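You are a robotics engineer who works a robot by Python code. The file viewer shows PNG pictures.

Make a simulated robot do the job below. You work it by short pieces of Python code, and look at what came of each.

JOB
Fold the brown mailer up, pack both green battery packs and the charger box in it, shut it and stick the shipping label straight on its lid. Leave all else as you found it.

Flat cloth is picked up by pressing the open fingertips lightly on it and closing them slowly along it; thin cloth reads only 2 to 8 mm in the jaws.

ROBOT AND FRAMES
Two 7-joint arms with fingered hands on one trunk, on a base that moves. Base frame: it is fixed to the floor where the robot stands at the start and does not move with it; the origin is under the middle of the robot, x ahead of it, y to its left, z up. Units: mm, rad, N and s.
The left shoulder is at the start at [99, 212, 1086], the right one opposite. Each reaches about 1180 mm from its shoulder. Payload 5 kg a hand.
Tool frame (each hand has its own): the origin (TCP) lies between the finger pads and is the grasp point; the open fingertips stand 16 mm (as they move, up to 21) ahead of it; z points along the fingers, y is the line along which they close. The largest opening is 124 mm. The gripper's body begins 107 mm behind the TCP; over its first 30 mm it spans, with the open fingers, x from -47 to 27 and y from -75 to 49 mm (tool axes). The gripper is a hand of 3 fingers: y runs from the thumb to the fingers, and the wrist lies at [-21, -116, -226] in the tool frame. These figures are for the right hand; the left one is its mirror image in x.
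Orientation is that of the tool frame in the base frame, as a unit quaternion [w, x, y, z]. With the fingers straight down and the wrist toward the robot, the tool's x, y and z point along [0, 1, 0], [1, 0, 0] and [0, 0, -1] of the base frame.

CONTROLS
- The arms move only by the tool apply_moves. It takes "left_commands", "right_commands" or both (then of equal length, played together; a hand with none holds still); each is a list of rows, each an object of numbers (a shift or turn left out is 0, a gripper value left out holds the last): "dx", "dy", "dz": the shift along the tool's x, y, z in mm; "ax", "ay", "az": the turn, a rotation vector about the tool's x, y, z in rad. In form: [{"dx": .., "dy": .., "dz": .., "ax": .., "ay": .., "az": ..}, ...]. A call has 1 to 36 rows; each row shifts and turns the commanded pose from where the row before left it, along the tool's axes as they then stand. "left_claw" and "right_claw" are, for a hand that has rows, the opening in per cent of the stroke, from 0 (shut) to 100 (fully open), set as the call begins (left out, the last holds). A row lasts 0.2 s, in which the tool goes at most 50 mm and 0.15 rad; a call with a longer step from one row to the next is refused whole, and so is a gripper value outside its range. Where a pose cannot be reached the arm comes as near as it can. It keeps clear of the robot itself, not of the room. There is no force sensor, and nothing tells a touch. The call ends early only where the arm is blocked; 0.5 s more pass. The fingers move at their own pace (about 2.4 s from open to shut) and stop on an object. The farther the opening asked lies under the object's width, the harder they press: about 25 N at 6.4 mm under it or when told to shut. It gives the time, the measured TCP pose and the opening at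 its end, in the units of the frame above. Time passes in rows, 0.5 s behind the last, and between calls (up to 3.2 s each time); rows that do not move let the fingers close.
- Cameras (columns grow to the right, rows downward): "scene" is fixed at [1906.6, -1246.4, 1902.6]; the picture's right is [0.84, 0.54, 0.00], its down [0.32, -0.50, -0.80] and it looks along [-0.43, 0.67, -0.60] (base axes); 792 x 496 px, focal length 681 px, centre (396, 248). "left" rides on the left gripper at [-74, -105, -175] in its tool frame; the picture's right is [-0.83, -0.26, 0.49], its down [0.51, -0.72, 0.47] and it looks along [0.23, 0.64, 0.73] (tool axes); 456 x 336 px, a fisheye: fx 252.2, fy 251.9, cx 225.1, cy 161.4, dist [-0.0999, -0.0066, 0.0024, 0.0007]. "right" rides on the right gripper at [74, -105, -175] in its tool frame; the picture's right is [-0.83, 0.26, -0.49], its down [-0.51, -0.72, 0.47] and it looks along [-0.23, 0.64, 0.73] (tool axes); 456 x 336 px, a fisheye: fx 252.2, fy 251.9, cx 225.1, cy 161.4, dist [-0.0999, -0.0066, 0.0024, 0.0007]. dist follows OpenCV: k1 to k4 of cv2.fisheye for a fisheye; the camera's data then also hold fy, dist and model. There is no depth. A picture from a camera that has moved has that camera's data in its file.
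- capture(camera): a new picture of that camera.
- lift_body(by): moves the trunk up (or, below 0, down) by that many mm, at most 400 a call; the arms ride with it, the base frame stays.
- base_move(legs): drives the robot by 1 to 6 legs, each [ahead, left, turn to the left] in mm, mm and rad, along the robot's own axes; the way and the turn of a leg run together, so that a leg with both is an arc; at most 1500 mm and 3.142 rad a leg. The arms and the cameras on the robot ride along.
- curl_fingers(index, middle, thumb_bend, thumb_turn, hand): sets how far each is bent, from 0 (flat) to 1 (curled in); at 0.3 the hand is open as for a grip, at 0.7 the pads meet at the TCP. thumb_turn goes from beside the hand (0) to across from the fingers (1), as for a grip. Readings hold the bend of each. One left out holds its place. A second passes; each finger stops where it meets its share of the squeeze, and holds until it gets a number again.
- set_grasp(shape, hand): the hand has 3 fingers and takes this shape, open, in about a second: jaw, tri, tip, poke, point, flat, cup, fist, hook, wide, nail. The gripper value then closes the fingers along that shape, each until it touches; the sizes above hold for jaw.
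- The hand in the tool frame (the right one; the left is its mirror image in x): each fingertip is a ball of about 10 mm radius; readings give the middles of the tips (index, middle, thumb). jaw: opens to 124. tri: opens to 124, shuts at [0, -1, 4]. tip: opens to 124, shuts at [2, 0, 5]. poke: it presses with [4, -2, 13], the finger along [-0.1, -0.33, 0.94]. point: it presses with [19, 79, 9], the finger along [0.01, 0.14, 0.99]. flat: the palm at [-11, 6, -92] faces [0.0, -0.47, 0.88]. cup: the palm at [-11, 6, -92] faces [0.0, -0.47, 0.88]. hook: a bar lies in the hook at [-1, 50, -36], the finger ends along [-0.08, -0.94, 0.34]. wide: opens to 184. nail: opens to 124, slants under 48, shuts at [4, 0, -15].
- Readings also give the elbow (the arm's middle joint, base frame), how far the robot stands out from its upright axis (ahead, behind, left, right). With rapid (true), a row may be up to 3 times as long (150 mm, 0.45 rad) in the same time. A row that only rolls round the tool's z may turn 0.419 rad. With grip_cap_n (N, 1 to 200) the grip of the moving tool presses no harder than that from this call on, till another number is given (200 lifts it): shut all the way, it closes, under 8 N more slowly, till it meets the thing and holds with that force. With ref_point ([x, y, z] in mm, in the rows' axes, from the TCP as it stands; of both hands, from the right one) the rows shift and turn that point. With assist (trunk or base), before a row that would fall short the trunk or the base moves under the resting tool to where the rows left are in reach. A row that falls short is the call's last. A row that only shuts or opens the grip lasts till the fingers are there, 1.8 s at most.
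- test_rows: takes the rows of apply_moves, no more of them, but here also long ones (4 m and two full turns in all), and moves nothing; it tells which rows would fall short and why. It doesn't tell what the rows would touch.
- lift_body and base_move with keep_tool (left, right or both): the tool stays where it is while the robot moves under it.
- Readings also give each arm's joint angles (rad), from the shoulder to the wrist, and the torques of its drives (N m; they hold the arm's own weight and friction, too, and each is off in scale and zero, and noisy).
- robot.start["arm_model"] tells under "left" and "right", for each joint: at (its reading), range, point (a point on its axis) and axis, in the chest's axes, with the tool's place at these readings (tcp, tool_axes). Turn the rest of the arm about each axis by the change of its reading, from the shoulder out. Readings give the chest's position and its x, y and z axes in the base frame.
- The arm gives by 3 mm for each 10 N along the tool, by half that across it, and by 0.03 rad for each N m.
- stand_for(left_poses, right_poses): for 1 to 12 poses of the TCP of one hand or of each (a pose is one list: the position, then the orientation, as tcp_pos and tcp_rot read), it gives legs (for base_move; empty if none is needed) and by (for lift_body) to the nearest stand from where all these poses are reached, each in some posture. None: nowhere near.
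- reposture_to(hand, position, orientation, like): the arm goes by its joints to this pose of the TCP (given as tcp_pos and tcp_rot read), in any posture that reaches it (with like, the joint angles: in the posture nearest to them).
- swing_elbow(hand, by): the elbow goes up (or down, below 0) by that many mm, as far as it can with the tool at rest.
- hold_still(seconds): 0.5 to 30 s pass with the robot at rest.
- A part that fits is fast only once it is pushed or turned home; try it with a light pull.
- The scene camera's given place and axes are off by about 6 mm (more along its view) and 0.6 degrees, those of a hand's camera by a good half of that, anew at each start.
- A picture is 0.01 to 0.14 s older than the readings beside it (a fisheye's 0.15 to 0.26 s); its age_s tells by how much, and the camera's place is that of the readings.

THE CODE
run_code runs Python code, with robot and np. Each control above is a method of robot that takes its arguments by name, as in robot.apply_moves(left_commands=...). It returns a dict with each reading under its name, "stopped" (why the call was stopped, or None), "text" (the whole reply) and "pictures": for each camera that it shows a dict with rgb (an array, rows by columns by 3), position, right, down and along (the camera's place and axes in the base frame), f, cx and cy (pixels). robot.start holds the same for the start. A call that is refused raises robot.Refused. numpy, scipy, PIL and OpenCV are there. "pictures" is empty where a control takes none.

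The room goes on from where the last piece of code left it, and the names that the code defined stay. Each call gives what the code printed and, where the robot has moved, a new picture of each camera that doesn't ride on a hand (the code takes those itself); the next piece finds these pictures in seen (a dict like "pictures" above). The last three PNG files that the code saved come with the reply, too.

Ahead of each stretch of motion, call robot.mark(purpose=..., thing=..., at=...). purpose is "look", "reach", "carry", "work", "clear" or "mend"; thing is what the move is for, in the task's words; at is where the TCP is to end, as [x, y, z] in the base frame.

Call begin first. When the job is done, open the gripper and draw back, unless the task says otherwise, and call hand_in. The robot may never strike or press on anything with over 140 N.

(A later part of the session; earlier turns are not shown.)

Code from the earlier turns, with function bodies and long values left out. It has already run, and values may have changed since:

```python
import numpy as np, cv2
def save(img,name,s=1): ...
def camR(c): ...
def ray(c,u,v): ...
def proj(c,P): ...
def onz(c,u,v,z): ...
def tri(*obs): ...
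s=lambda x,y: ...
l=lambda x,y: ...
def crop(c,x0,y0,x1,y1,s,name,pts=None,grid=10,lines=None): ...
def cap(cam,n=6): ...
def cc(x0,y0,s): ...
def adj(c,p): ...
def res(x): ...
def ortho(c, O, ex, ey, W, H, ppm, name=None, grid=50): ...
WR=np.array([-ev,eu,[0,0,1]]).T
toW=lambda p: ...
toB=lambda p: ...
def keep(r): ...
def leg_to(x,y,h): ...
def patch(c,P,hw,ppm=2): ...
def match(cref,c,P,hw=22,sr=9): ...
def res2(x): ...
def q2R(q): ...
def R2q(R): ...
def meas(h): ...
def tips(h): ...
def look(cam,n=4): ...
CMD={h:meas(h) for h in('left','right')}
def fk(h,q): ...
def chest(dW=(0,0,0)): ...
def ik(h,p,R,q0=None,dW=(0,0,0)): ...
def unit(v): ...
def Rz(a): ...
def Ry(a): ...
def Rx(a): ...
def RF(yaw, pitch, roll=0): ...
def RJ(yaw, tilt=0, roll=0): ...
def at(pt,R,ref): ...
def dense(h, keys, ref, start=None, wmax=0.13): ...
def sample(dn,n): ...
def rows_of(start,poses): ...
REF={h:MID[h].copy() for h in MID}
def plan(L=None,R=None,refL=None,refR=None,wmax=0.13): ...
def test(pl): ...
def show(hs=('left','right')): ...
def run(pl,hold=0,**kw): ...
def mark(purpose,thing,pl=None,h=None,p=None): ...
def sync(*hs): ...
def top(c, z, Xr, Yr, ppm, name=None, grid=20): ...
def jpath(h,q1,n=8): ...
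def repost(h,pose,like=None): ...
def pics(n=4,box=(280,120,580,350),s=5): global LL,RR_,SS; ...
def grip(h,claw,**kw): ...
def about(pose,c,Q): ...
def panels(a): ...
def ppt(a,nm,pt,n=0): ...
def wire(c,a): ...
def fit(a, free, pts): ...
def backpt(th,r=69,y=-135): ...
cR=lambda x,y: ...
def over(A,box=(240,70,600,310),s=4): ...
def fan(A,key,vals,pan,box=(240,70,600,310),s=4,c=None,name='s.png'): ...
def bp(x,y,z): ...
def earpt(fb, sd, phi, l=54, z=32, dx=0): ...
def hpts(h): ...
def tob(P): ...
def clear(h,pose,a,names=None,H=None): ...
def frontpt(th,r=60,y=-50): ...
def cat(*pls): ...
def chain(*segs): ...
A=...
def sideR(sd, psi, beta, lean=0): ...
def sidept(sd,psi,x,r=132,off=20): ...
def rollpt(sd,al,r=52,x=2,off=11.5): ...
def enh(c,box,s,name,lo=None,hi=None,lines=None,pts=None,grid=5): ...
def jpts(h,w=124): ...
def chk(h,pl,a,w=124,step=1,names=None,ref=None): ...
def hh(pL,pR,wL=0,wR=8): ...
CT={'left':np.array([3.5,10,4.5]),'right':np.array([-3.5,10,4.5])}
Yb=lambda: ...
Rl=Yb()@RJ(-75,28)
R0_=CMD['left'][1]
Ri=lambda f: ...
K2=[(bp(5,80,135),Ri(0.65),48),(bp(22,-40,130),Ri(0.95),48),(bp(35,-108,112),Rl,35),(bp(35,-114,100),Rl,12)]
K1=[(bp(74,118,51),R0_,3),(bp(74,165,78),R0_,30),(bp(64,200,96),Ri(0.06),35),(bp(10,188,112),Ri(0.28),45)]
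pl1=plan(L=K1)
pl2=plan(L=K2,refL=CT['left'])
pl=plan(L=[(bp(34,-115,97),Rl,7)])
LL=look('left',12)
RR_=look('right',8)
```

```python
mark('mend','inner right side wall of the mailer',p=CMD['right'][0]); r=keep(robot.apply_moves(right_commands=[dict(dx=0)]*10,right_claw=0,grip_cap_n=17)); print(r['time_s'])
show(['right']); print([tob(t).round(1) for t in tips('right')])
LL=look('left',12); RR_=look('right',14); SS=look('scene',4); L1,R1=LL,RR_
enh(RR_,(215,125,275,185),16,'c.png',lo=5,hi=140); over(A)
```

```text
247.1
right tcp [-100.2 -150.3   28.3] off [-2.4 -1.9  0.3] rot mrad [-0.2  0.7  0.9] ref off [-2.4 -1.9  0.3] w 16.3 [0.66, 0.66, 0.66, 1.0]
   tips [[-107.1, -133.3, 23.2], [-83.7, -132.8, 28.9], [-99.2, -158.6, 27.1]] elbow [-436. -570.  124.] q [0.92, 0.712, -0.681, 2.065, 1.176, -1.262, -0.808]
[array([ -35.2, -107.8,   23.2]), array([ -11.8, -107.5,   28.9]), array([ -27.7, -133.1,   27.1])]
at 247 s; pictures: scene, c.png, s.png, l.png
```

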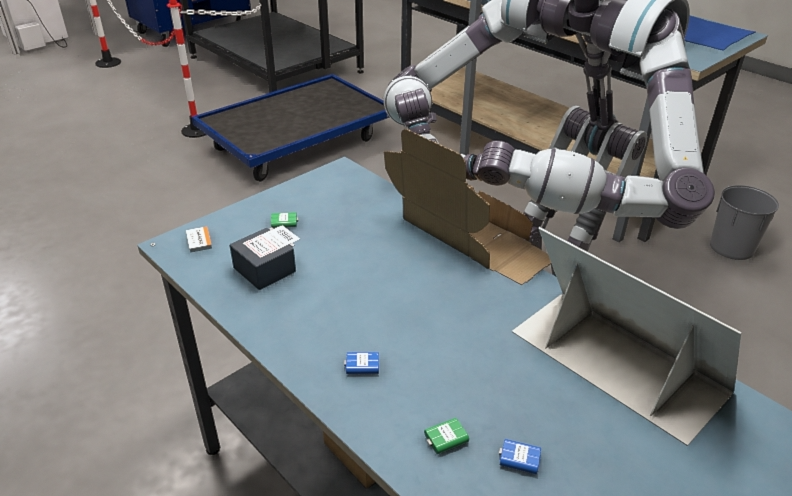

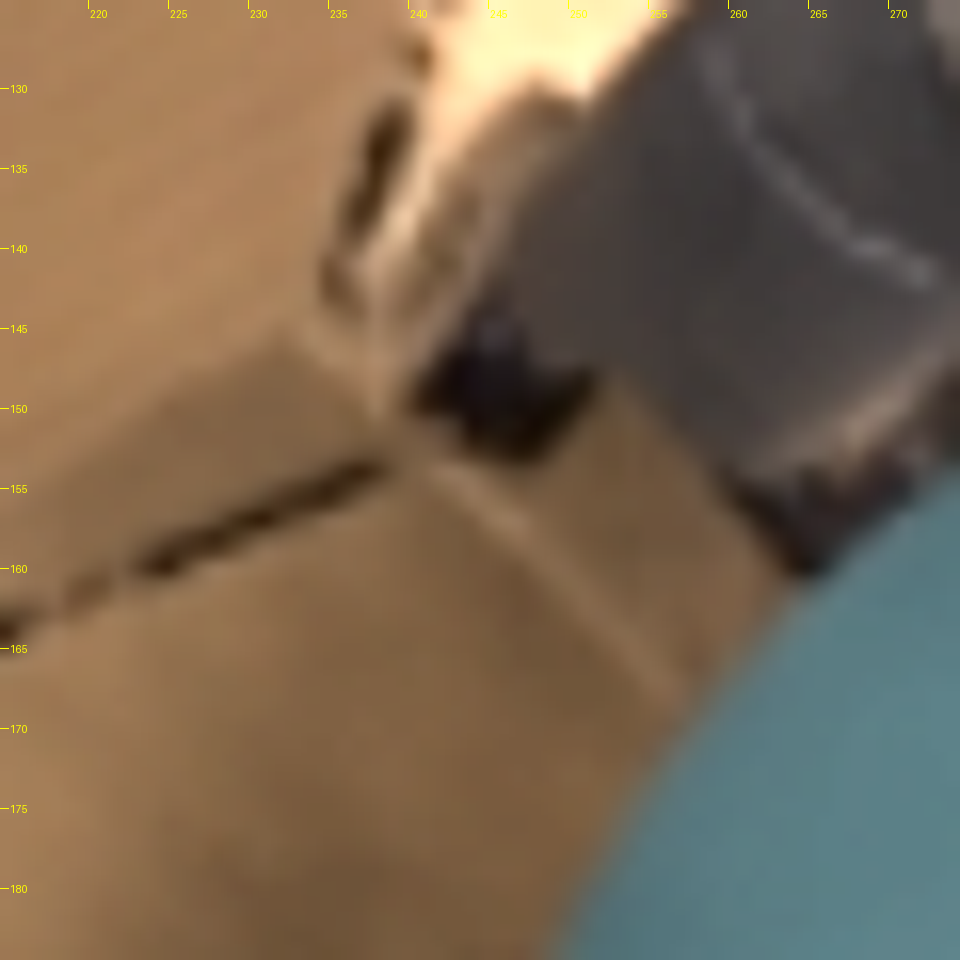

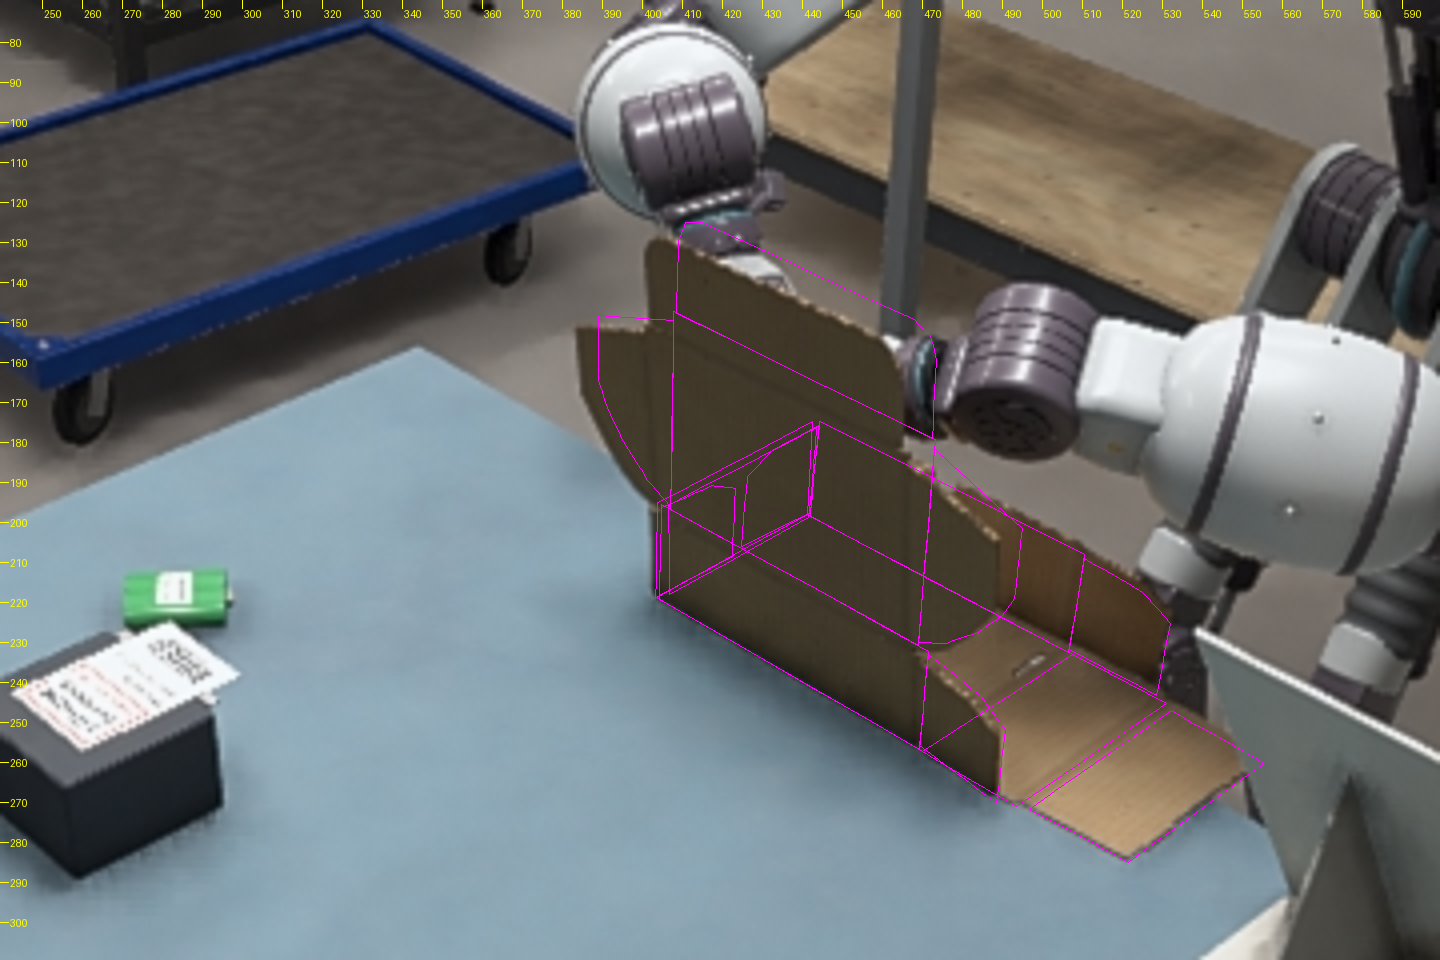

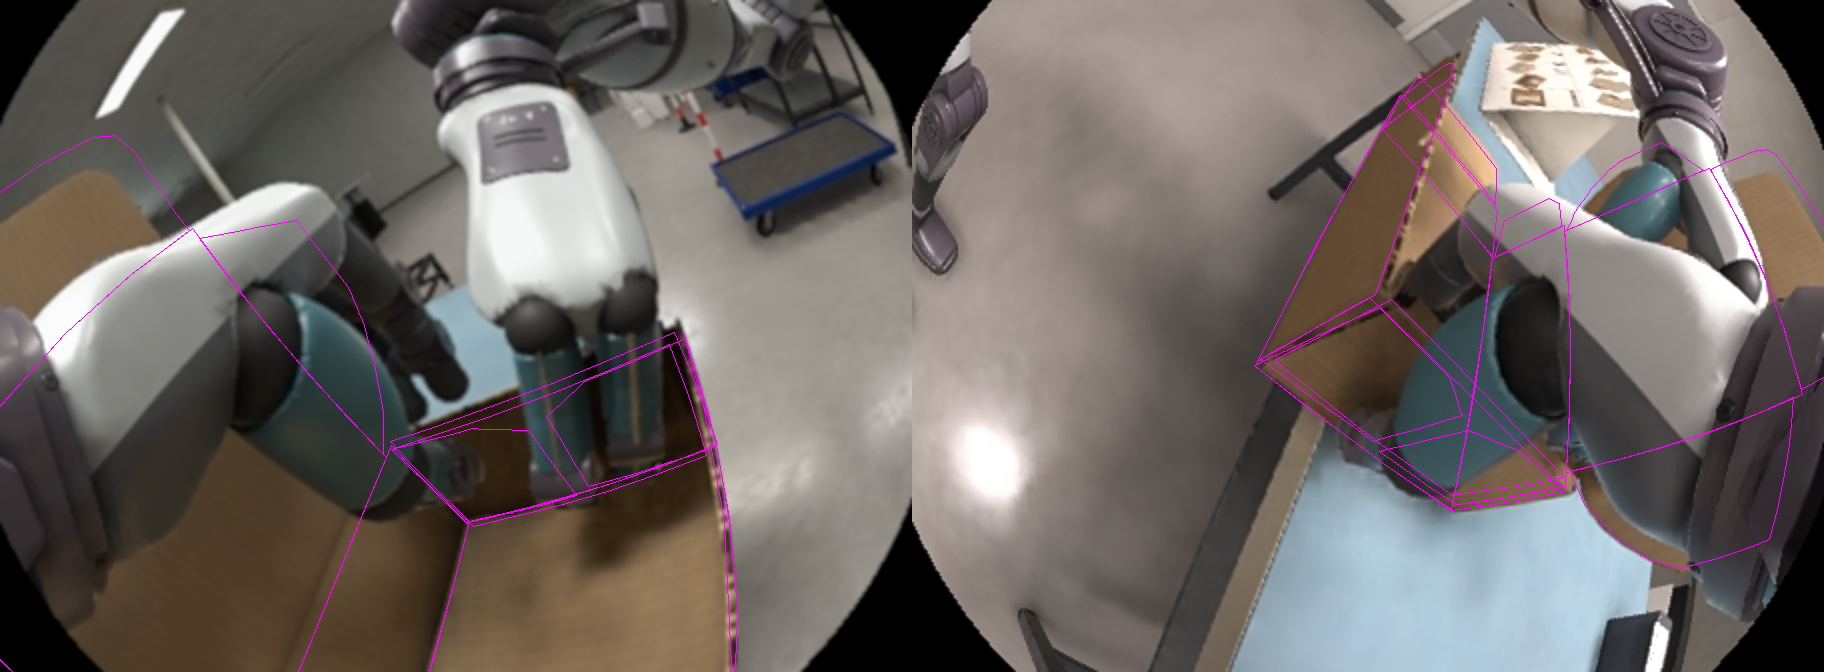

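```python
def onX(c,uv,xb):
    o,d=ray(c,*uv); o=tob(toW(o)); d=(WR.T@d)@Rz(A['yaw']); return o+d*(xb-o[0])/d[0]
print(tob(toW(RR_['position'])))
for nm,uv,x in (('outer top corner',(239.5,153.5),-77),('strip near',(246.5,154),-73.5),('strip far',(252,147.7),-73.5),('outer bottom',(173.5,183),-77)): print(nm,onX(RR_,uv,x).round(1))
cS=cc(240,70,4)
A=fit(A,['x','y','yaw','B','F'],[(SS,cS(577,328),'DR',(0+69,119)),(SS,cS(999,540),'DL',(69,-119)),(SS,cS(1127,858),'IL',(74,-70.5)),(SS,cS(1000,795),'BL',(72,3)),(SS,cS(652,596),'base',(76.5,-120)),
   (RR_,(173.5,183),'base',(-76.5,-120)),(RR_,(233,144),'F',(77,117)),(RR_,(271,256),'base',(76.5,-120)),(LL,(234.5,260),'base',(76.5,-113))])
over(A); enh(LL,(180,150,380,300),6,'c.png',lo=10,hi=130)
```

```text
[-149.2 -233.6  179. ]
outer top corner [ -77.  -123.4   82.9]
strip near [ -73.5 -122.    85.7]
strip far [ -73.5 -117.8   89.3]
outer bottom [ -77.  -122.8    6.1]
{'x': -72.3, 'y': -25.4, 'yaw': 0.4, 'B': 85.3, 'F': 86.6} px 4.3
at 247 s; pictures: s.png, l.png, c.png
```

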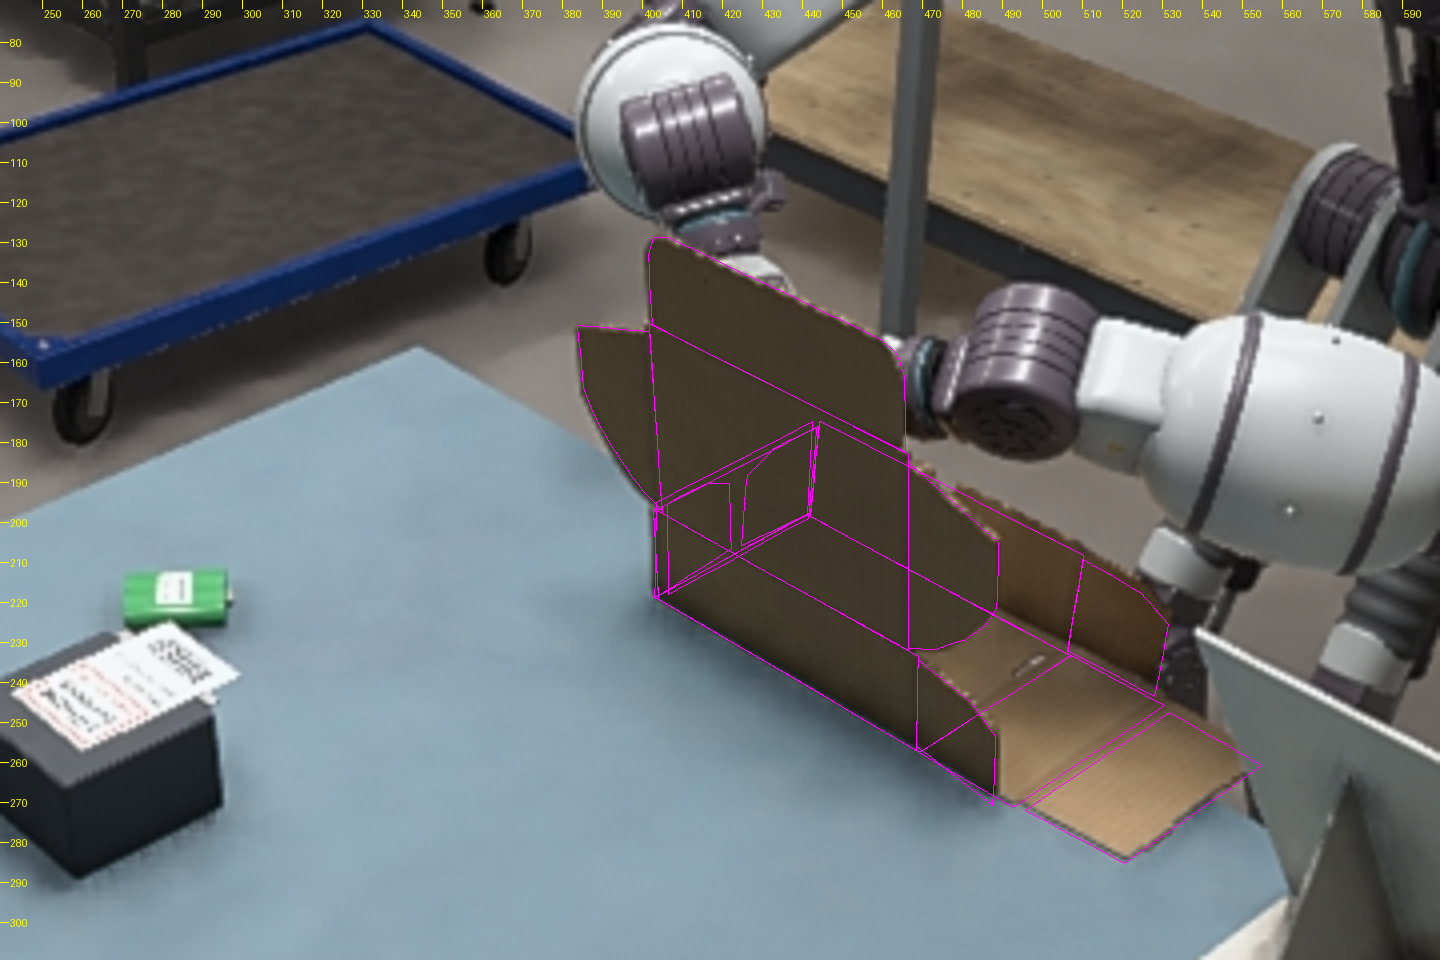

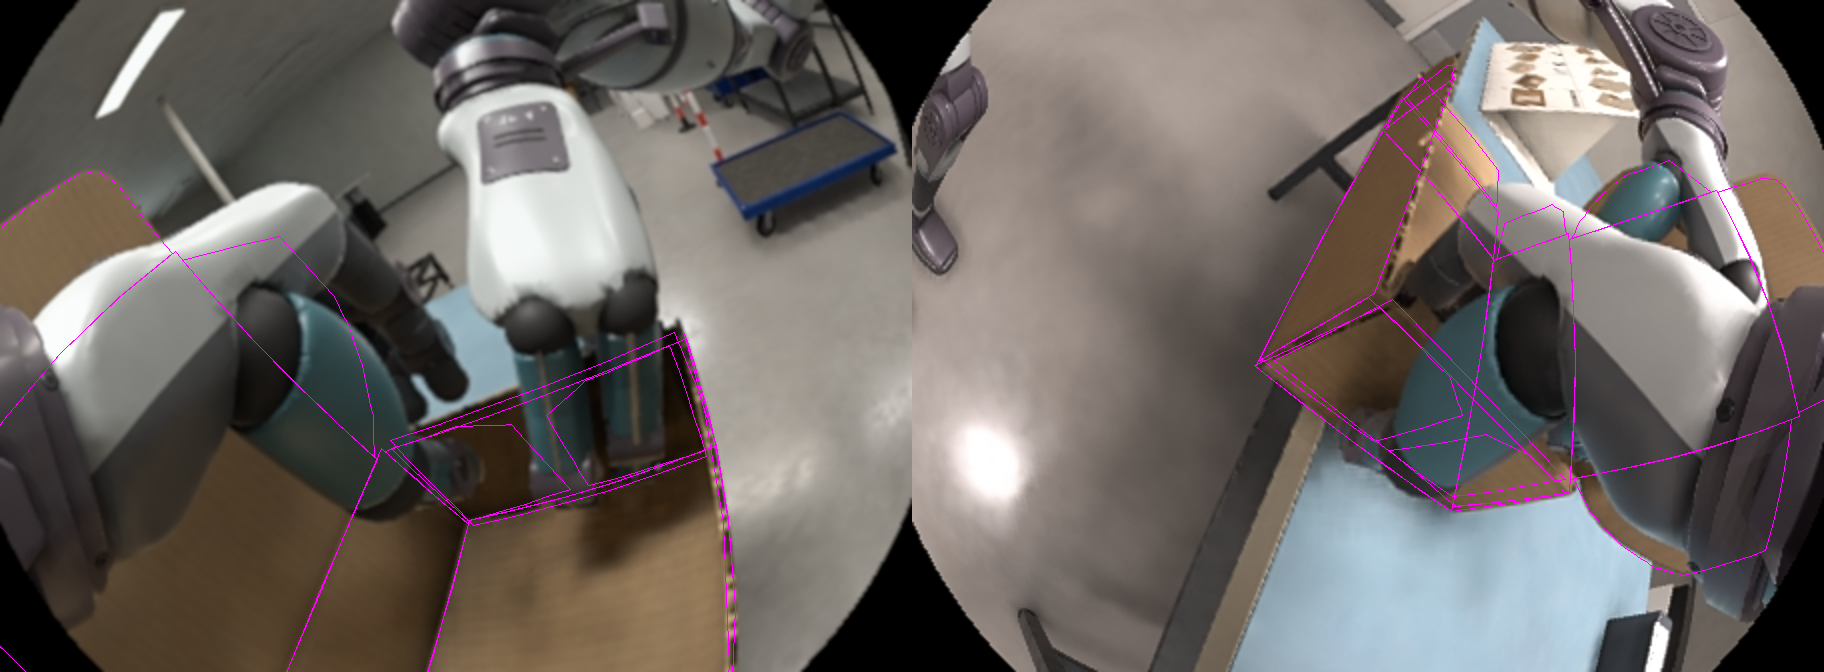

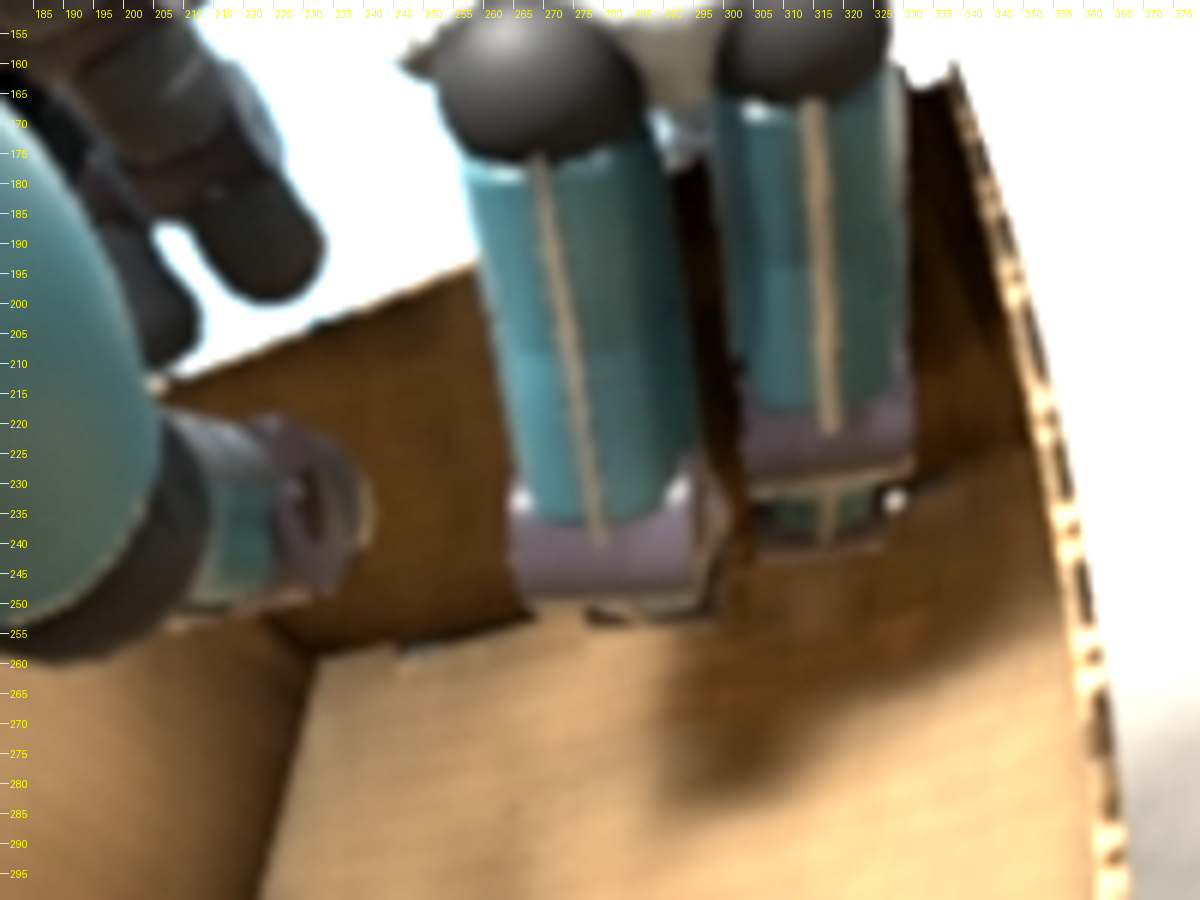

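```python
Rl2=Yb()@RJ(-80,20)
pL=at(np.array([-40,-139.5,75.]),Rl2,REF['left']); print(hh(pL,CMD['right'],20),{k:v for k,v in clear('left',pL,dict(A,B=87.5),['lid','tuck','DR','DL','B','IR'],jpts('left',20)).items()})
pl=plan(L=[((-40,-139.5,95),Rl2,4),((-40,-139.5,72),Rl2,4)]); mark('mend','top of the right side wall: press the tabs into their slots',pl); r=run(pl,hold=3)
show(['right'])
LL=look('left',12); RR_=look('right',14); L2,R2=LL,RR_
enh(RR_,(215,125,275,185),16,'c.png',lo=5,hi=140); enh(LL,(180,150,380,300),6,'s.png',lo=10,hi=130)
```

```text
(21, 9, 6) {'B': (25, 4), 'lid': (20, 17), 'DL': (23, 17), 'DR': (24, 5), 'tuck': (18, 17), 'IR': (-10, 4)}
t 249.8 rows 11
left tcp [ -48.7 -120.8   87.8] off [-1.6 -0.7 18.4] rot mrad [-34.   -2.8   2.6] ref off [-1.5 -0.6 19.1] w 19.9 [0.63, 0.64, 0.64, 1.0]
   tips [[-53.2, -143.0, 91.1], [-30.3, -137.1, 89.9], [-51.9, -103.1, 76.8]] elbow [-317.  429.  201.] q [1.288, 0.696, -1.082, 1.861, 1.546, -0.773, -0.532]
right tcp [-102.  -150.5   26.1] off [-4.2 -2.  -1.9] rot mrad [-0.2  0.7  0.9] ref off [-4.2 -2.  -1.9] w 13.8 [0.68, 0.68, 0.68, 1.0]
   tips [[-109.3, -136.1, 20.4], [-86.7, -135.8, 27.2], [-101.5, -160.6, 23.6]] elbow [-437. -570.  122.] q [0.918, 0.712, -0.682, 2.059, 1.175, -1.258, -0.812]
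at 250 s; pictures: scene, c.png, s.png
```

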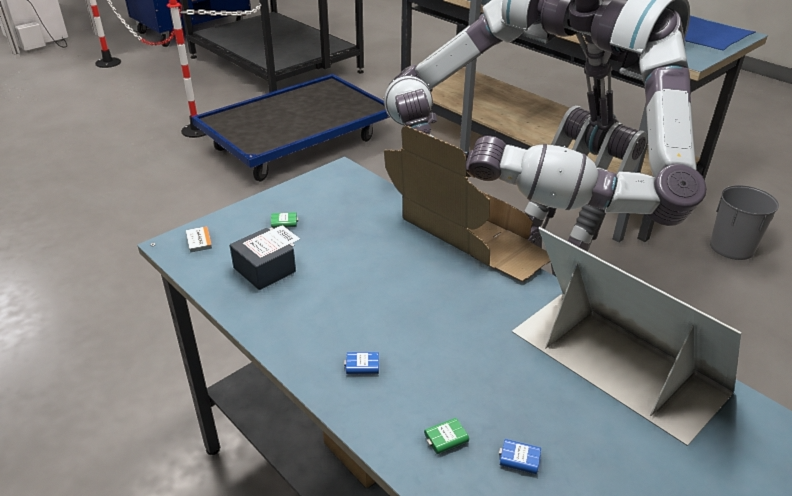

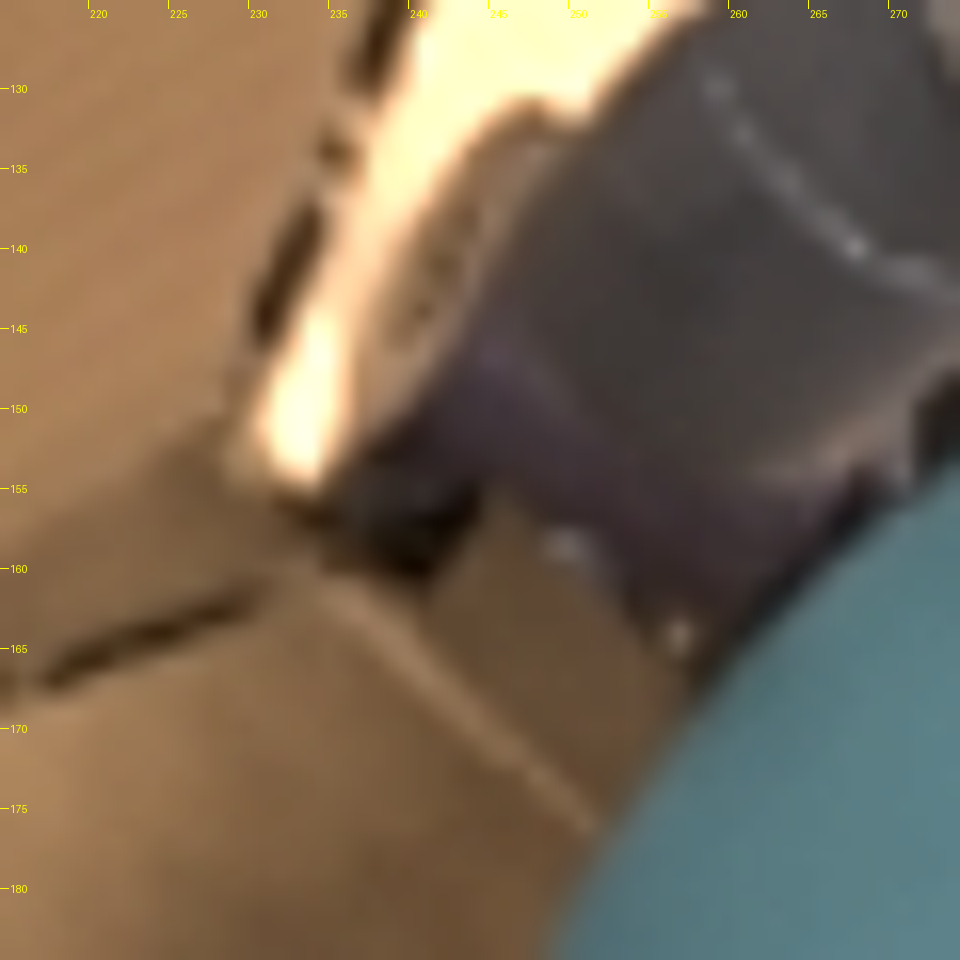

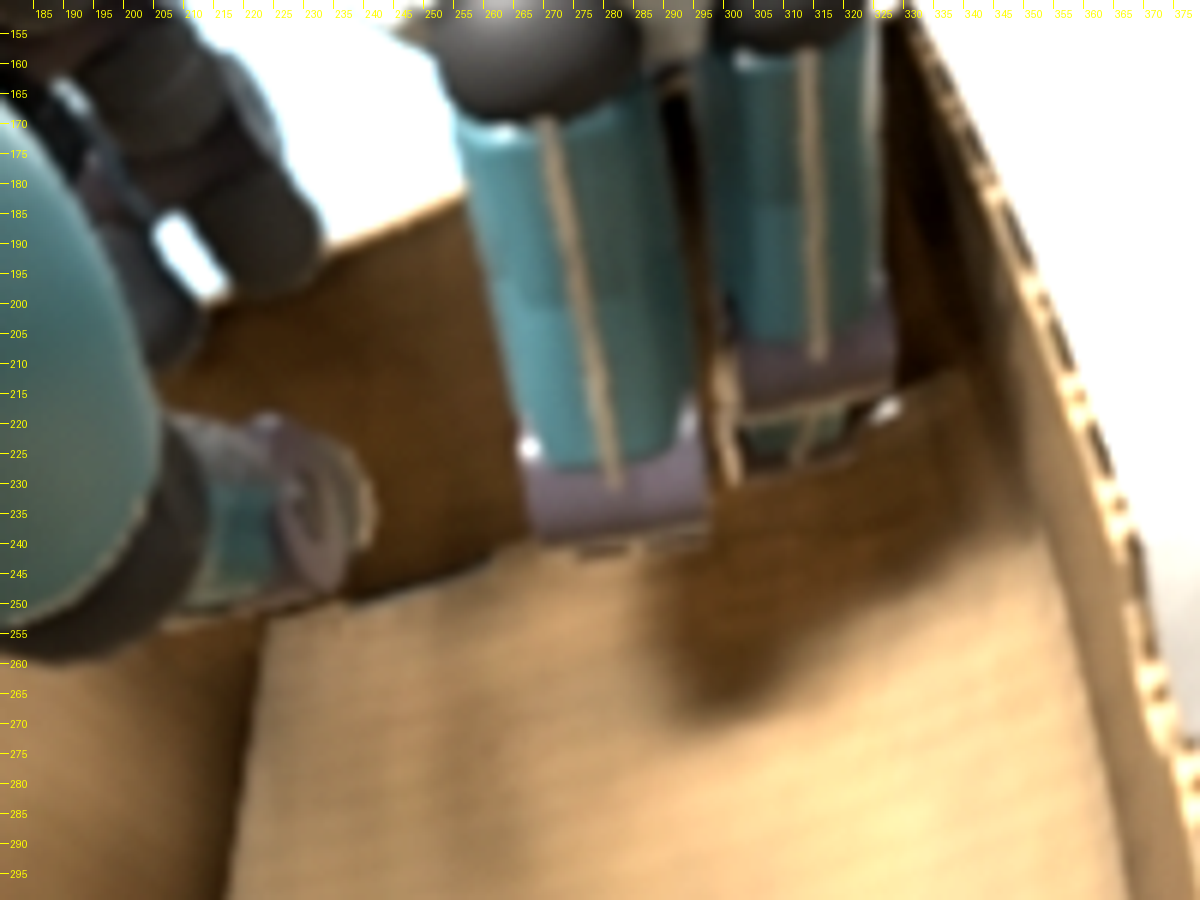

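```python
SS=look('scene',6); over(A)
for nm,uv,x in (('outer top corner',(233,161),-77),('strip near',(240.5,162),-73.5),('strip far',(245,155),-73.5)): print(nm,onX(RR_,uv,x).round(1))
enh(RR_,(160,120,290,230),8,'c.png',lo=5,hi=160)
```

```text
outer top corner [ -77.  -124.8   73.4]
strip near [ -73.5 -124.2   76.9]
strip far [ -73.5 -118.8   79.3]
at 250 s; pictures: s.png, l.png, c.png
```

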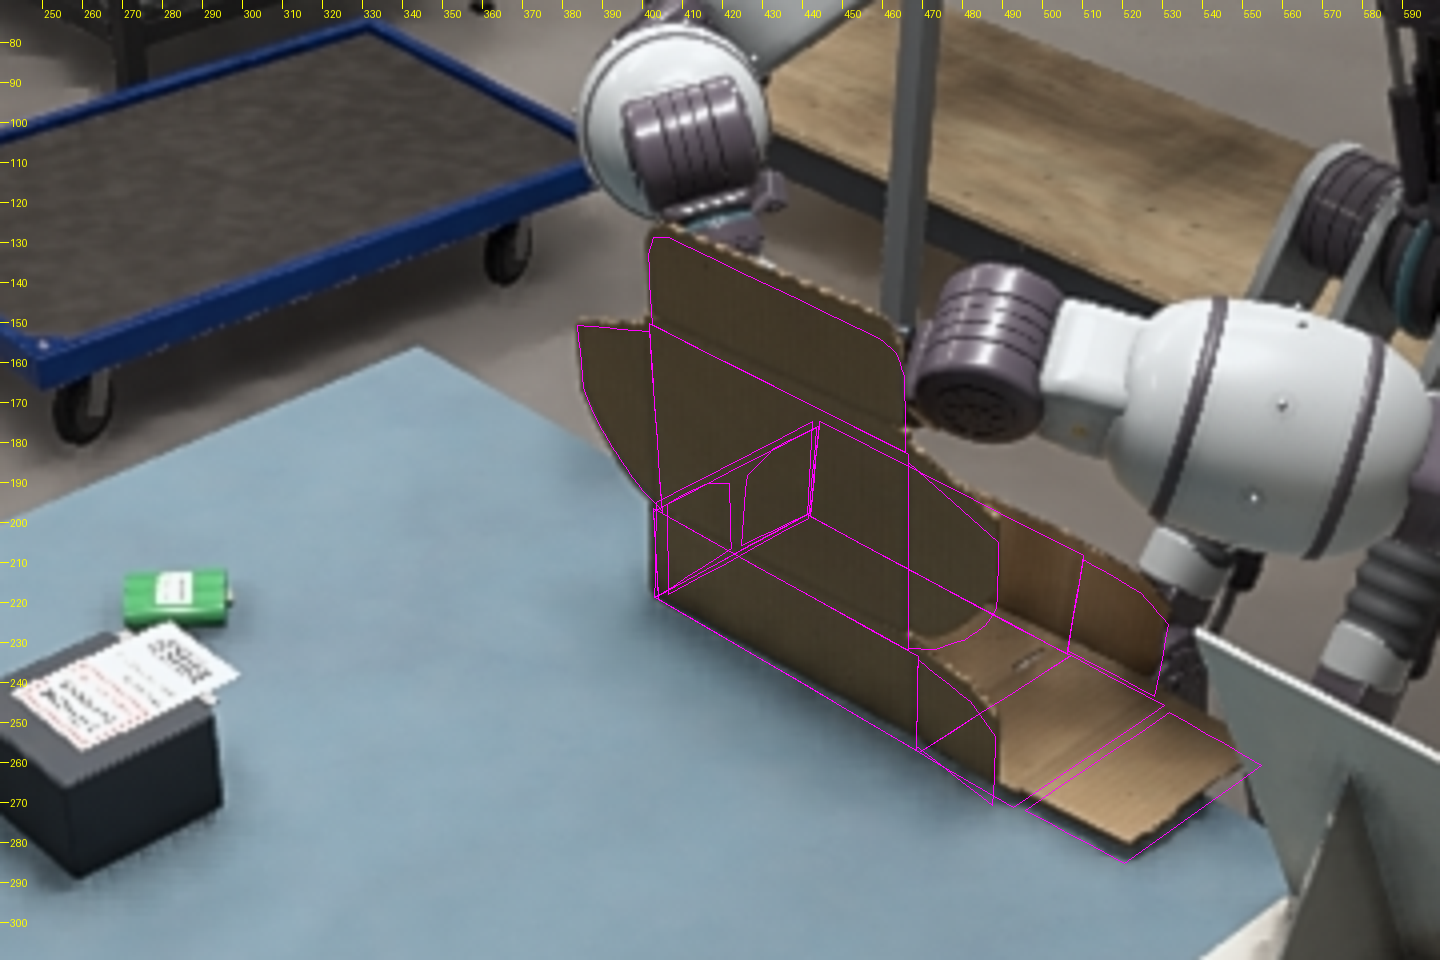

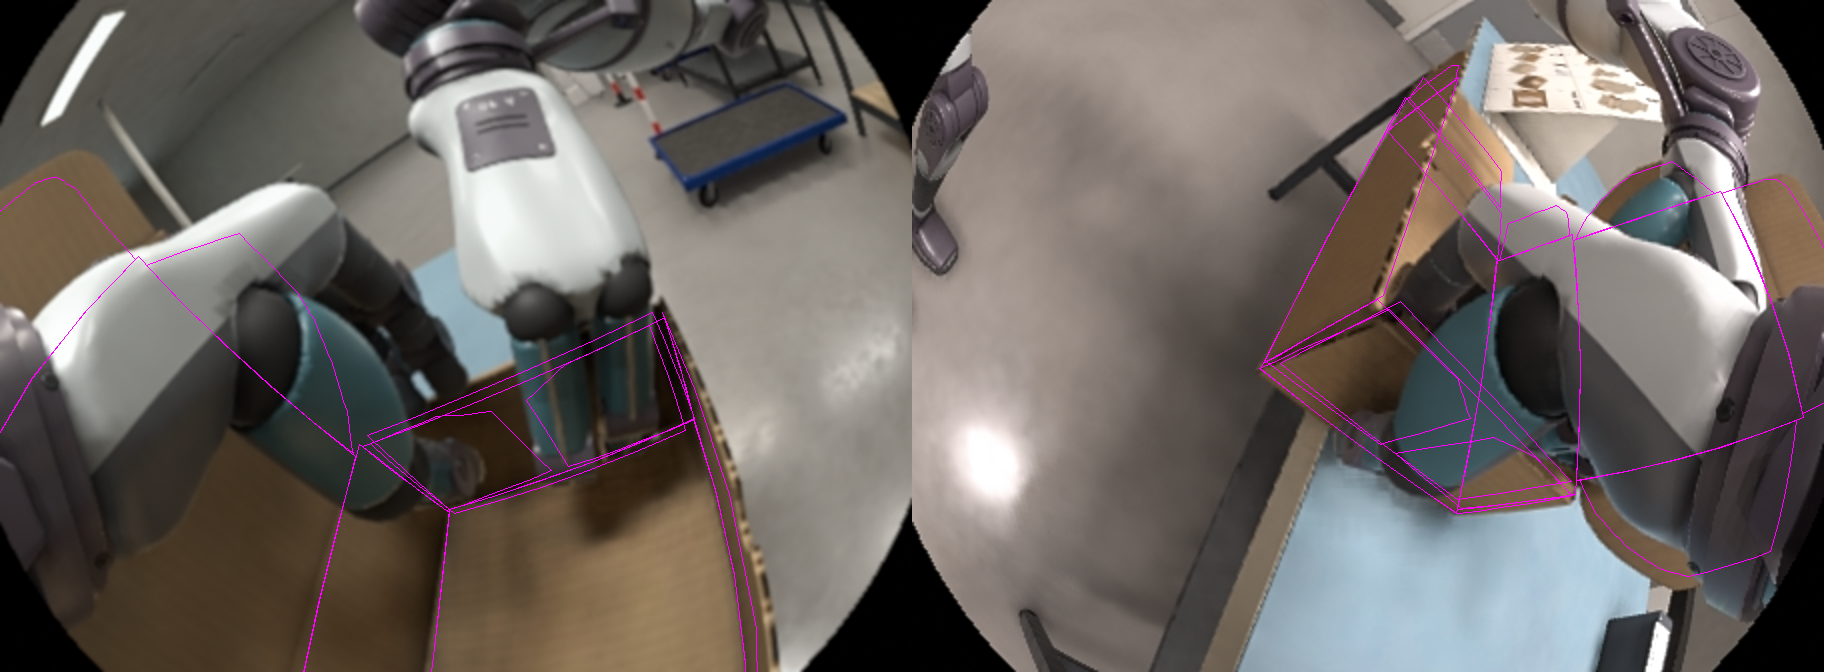

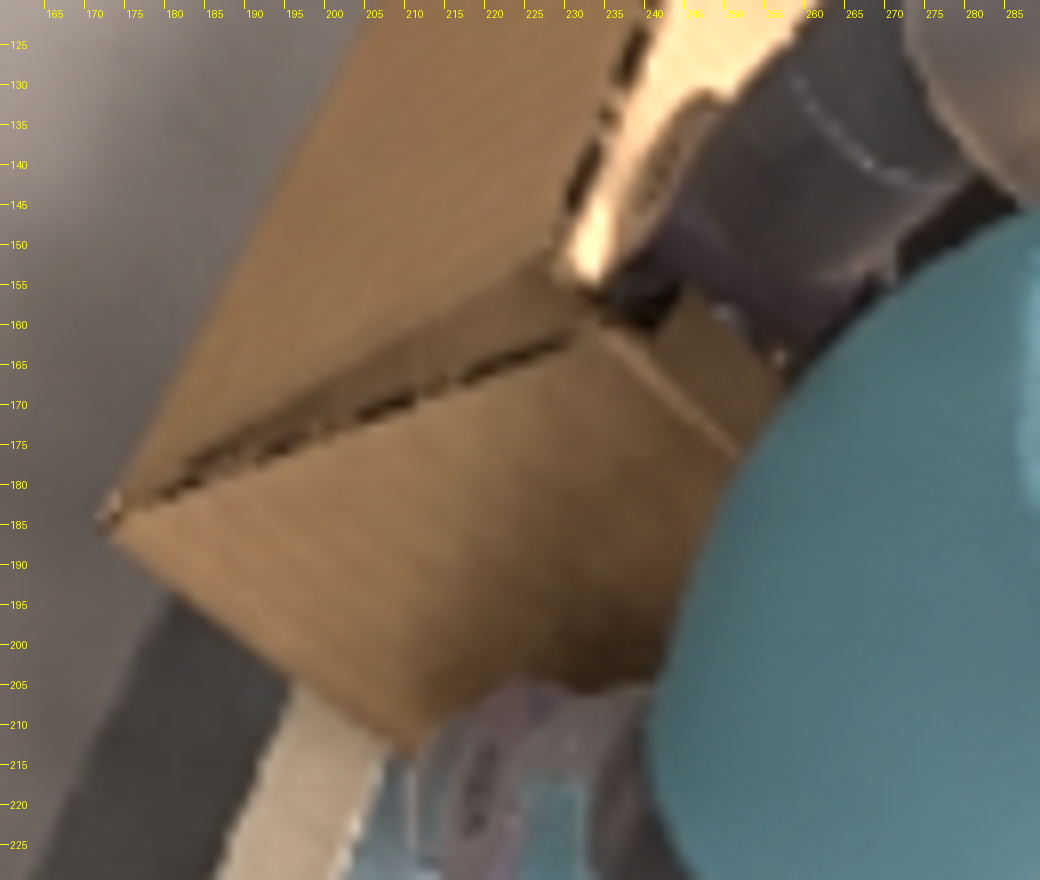

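```python
pl=plan(L=[((-38,-135.5,71),Rl2,2),((-38,-134.5,64),Rl2,2)]); mark('mend','top of the right side wall: press the tabs into their slots',pl); r=run(pl,hold=6)
show(['right'])
LL=look('left',12); RR_=look('right',14); L3,R3=LL,RR_; SS=look('scene',4)
enh(RR_,(215,125,275,185),16,'c.png',lo=5,hi=140); enh(LL,(180,150,380,300),6,'s.png',lo=10,hi=130); crop(SS,360,100,580,300,5,'l.png',lines=wire(SS,A))
```

```text
t 252.8 rows 12
left tcp [ -47.8 -119.    87.5] off [-2.7 -3.9 26.1] rot mrad [-53.7  -0.7  -2.8] ref off [-2.7 -3.8 27.2] w 18.4 [0.62, 0.64, 0.64, 1.0]
   tips [[-53.1, -141.1, 89.6], [-29.5, -135.4, 89.8], [-50.9, -101.5, 76.1]] elbow [-319.  432.  201.] q [1.278, 0.698, -1.07, 1.852, 1.578, -0.771, -0.567]
right tcp [-102.4 -149.2   28.3] off [-4.6 -0.8  0.3] rot mrad [ 1.4 -0.5  1.2] ref off [-4.6 -0.8  0.3] w 12.3 [0.68, 0.67, 0.68, 1.0]
   tips [[-109.7, -134.1, 22.2], [-87.1, -134.5, 29.4], [-101.8, -159.3, 25.8]] elbow [-436. -569.  119.] q [0.918, 0.71, -0.682, 2.059, 1.175, -1.26, -0.812]
at 253 s; pictures: scene, c.png, s.png, l.png
```

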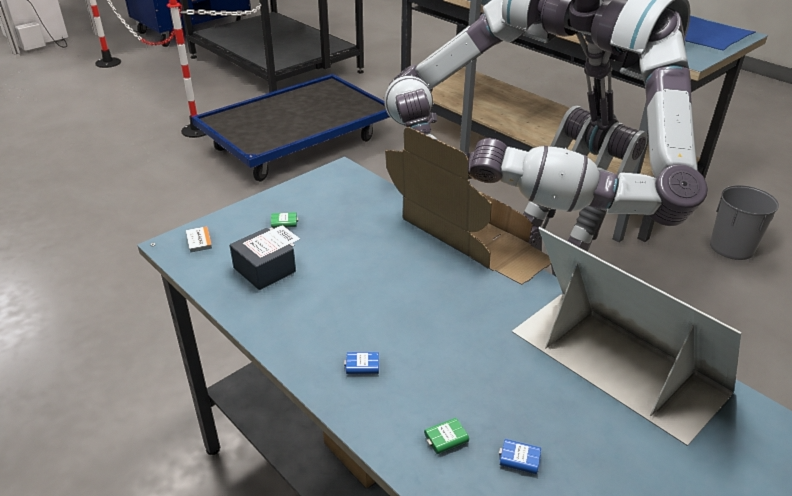

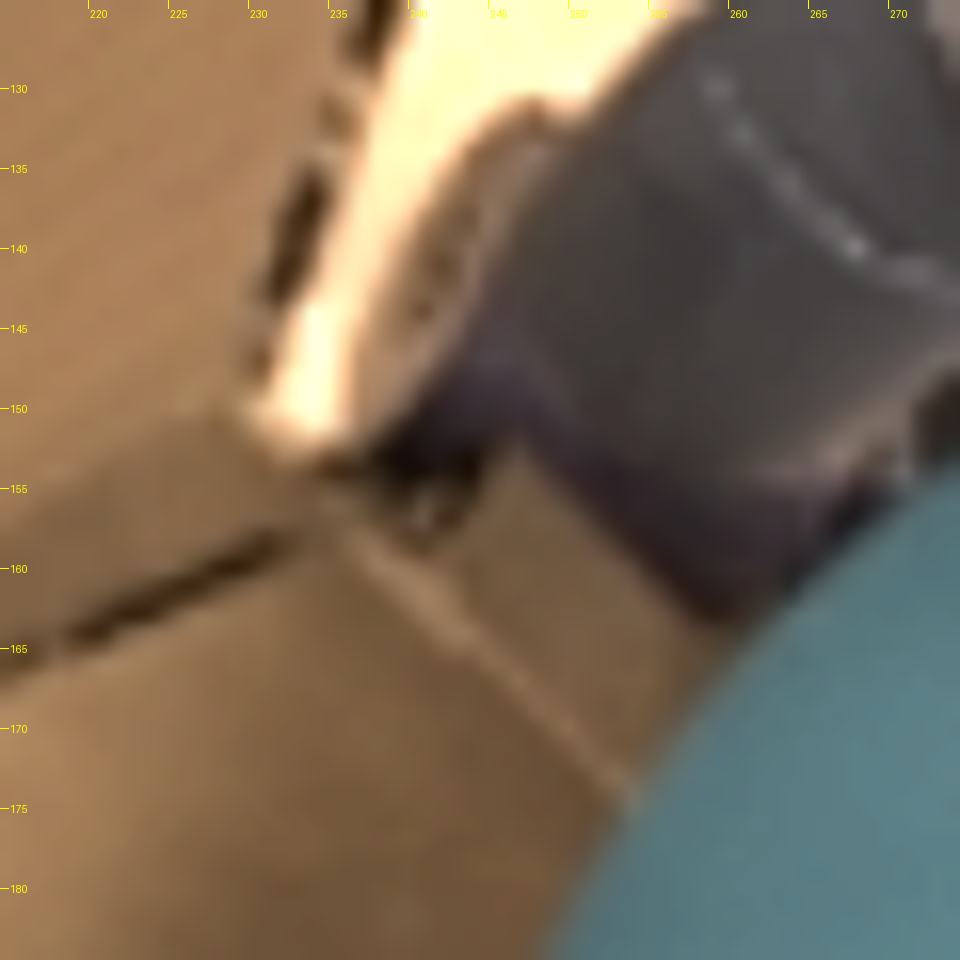

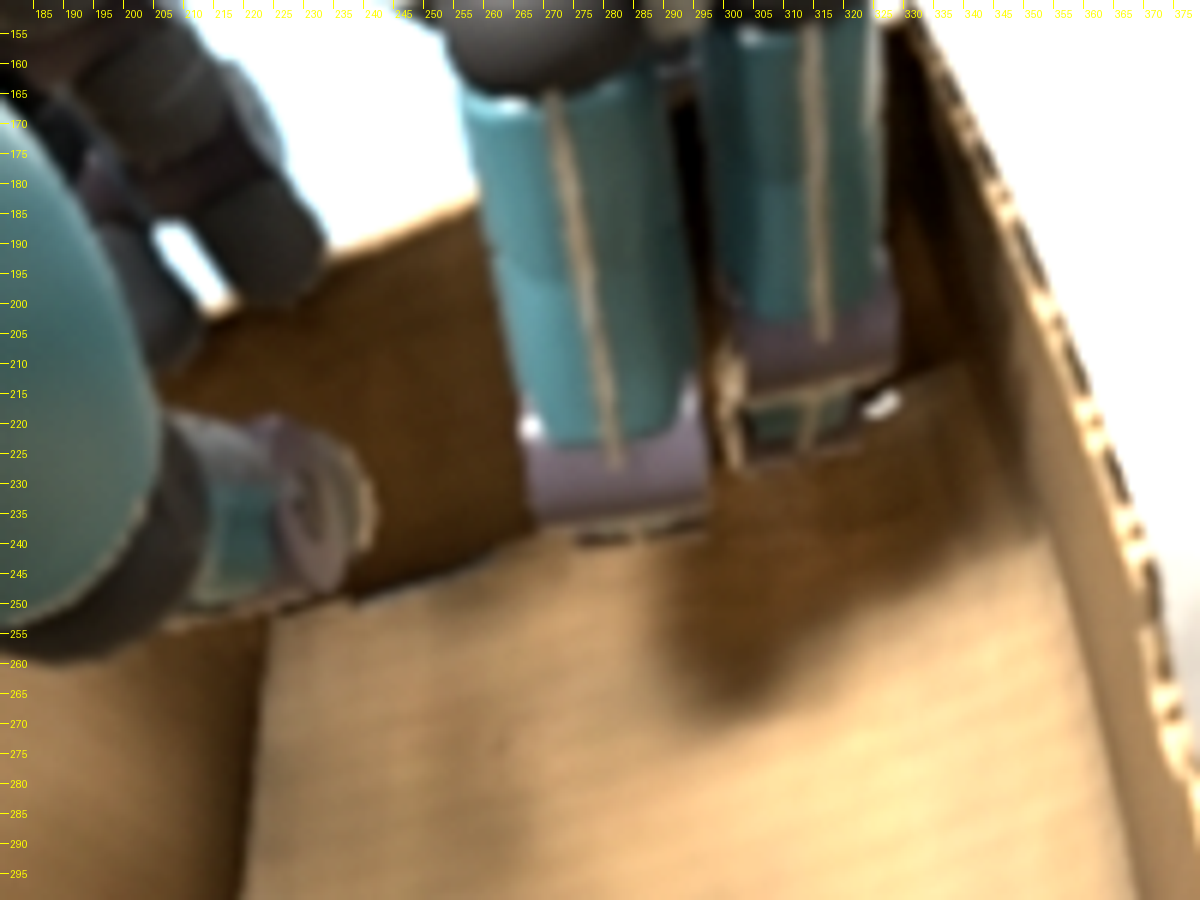

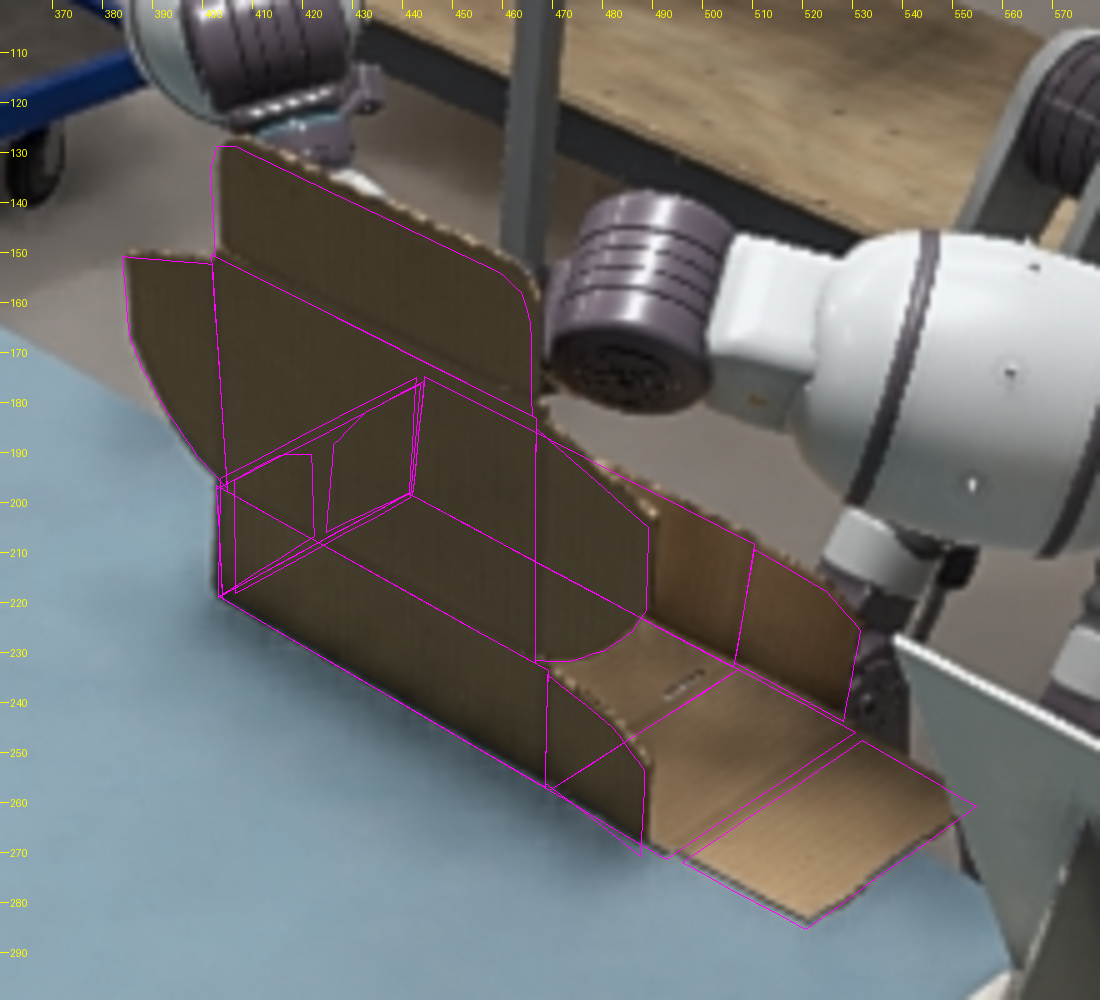

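```python
pl=plan(L=[((-38,-136.3,70),Rl2,2)]); mark('work','top of the right side wall: hold it down',pl); r=run(pl,hold=10)
r=keep(robot.apply_moves(right_commands=[dict(dx=0)]*6,right_claw=26)); show(); print(r['time_s'])
LL=look('left',12); RR_=look('right',14); L4,R4=LL,RR_; SS=look('scene',4)
enh(RR_,(215,125,275,185),16,'c.png',lo=5,hi=140); enh(LL,(180,150,380,300),6,'s.png',lo=10,hi=130); crop(SS,360,100,580,300,5,'l.png',lines=wire(SS,A))
```

```text
t 255.9 rows 14
left tcp [ -47.1 -119.2   87.6] off [-2.  -2.2 20.2] rot mrad [-39.1   0.1   0.4] ref off [-2.  -2.1 21. ] w 19.4 [0.64, 0.63, 0.64, 1.0]
   tips [[-51.4, -140.5, 90.4], [-28.9, -136.5, 90.1], [-50.3, -101.5, 76.5]] elbow [-318.  429.  206.] q [1.283, 0.695, -1.075, 1.855, 1.56, -0.778, -0.548]
left tcp [ -46.7 -119.3   87.5] off [-1.6 -2.3 20.1] rot mrad [-42.1  -0.7  -1. ] ref off [-1.6 -2.2 20.9] w 19.2 [0.64, 0.64, 0.64, 1.0]
   tips [[-51.0, -140.5, 90.3], [-27.7, -135.4, 90.7], [-49.9, -101.7, 76.3]] elbow [-318.  429.  206.] q [1.283, 0.695, -1.075, 1.854, 1.559, -0.777, -0.546]
right tcp [-101.  -151.1   26.5] off [-3.3 -2.7 -1.5] rot mrad [ 3.1 -1.9 -0.2] ref off [-3.3 -2.7 -1.5] w 32.2 [0.6, 0.6, 0.59, 1.0]
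   tips [[-107.7, -125.8, 20.0], [-84.3, -125.3, 25.8], [-98.5, -177.7, 23.8]] elbow [-435. -571.  122.] q [0.922, 0.71, -0.681, 2.054, 1.176, -1.258, -0.815]
259.4
at 259 s; pictures: scene, c.png, s.png, l.png
```

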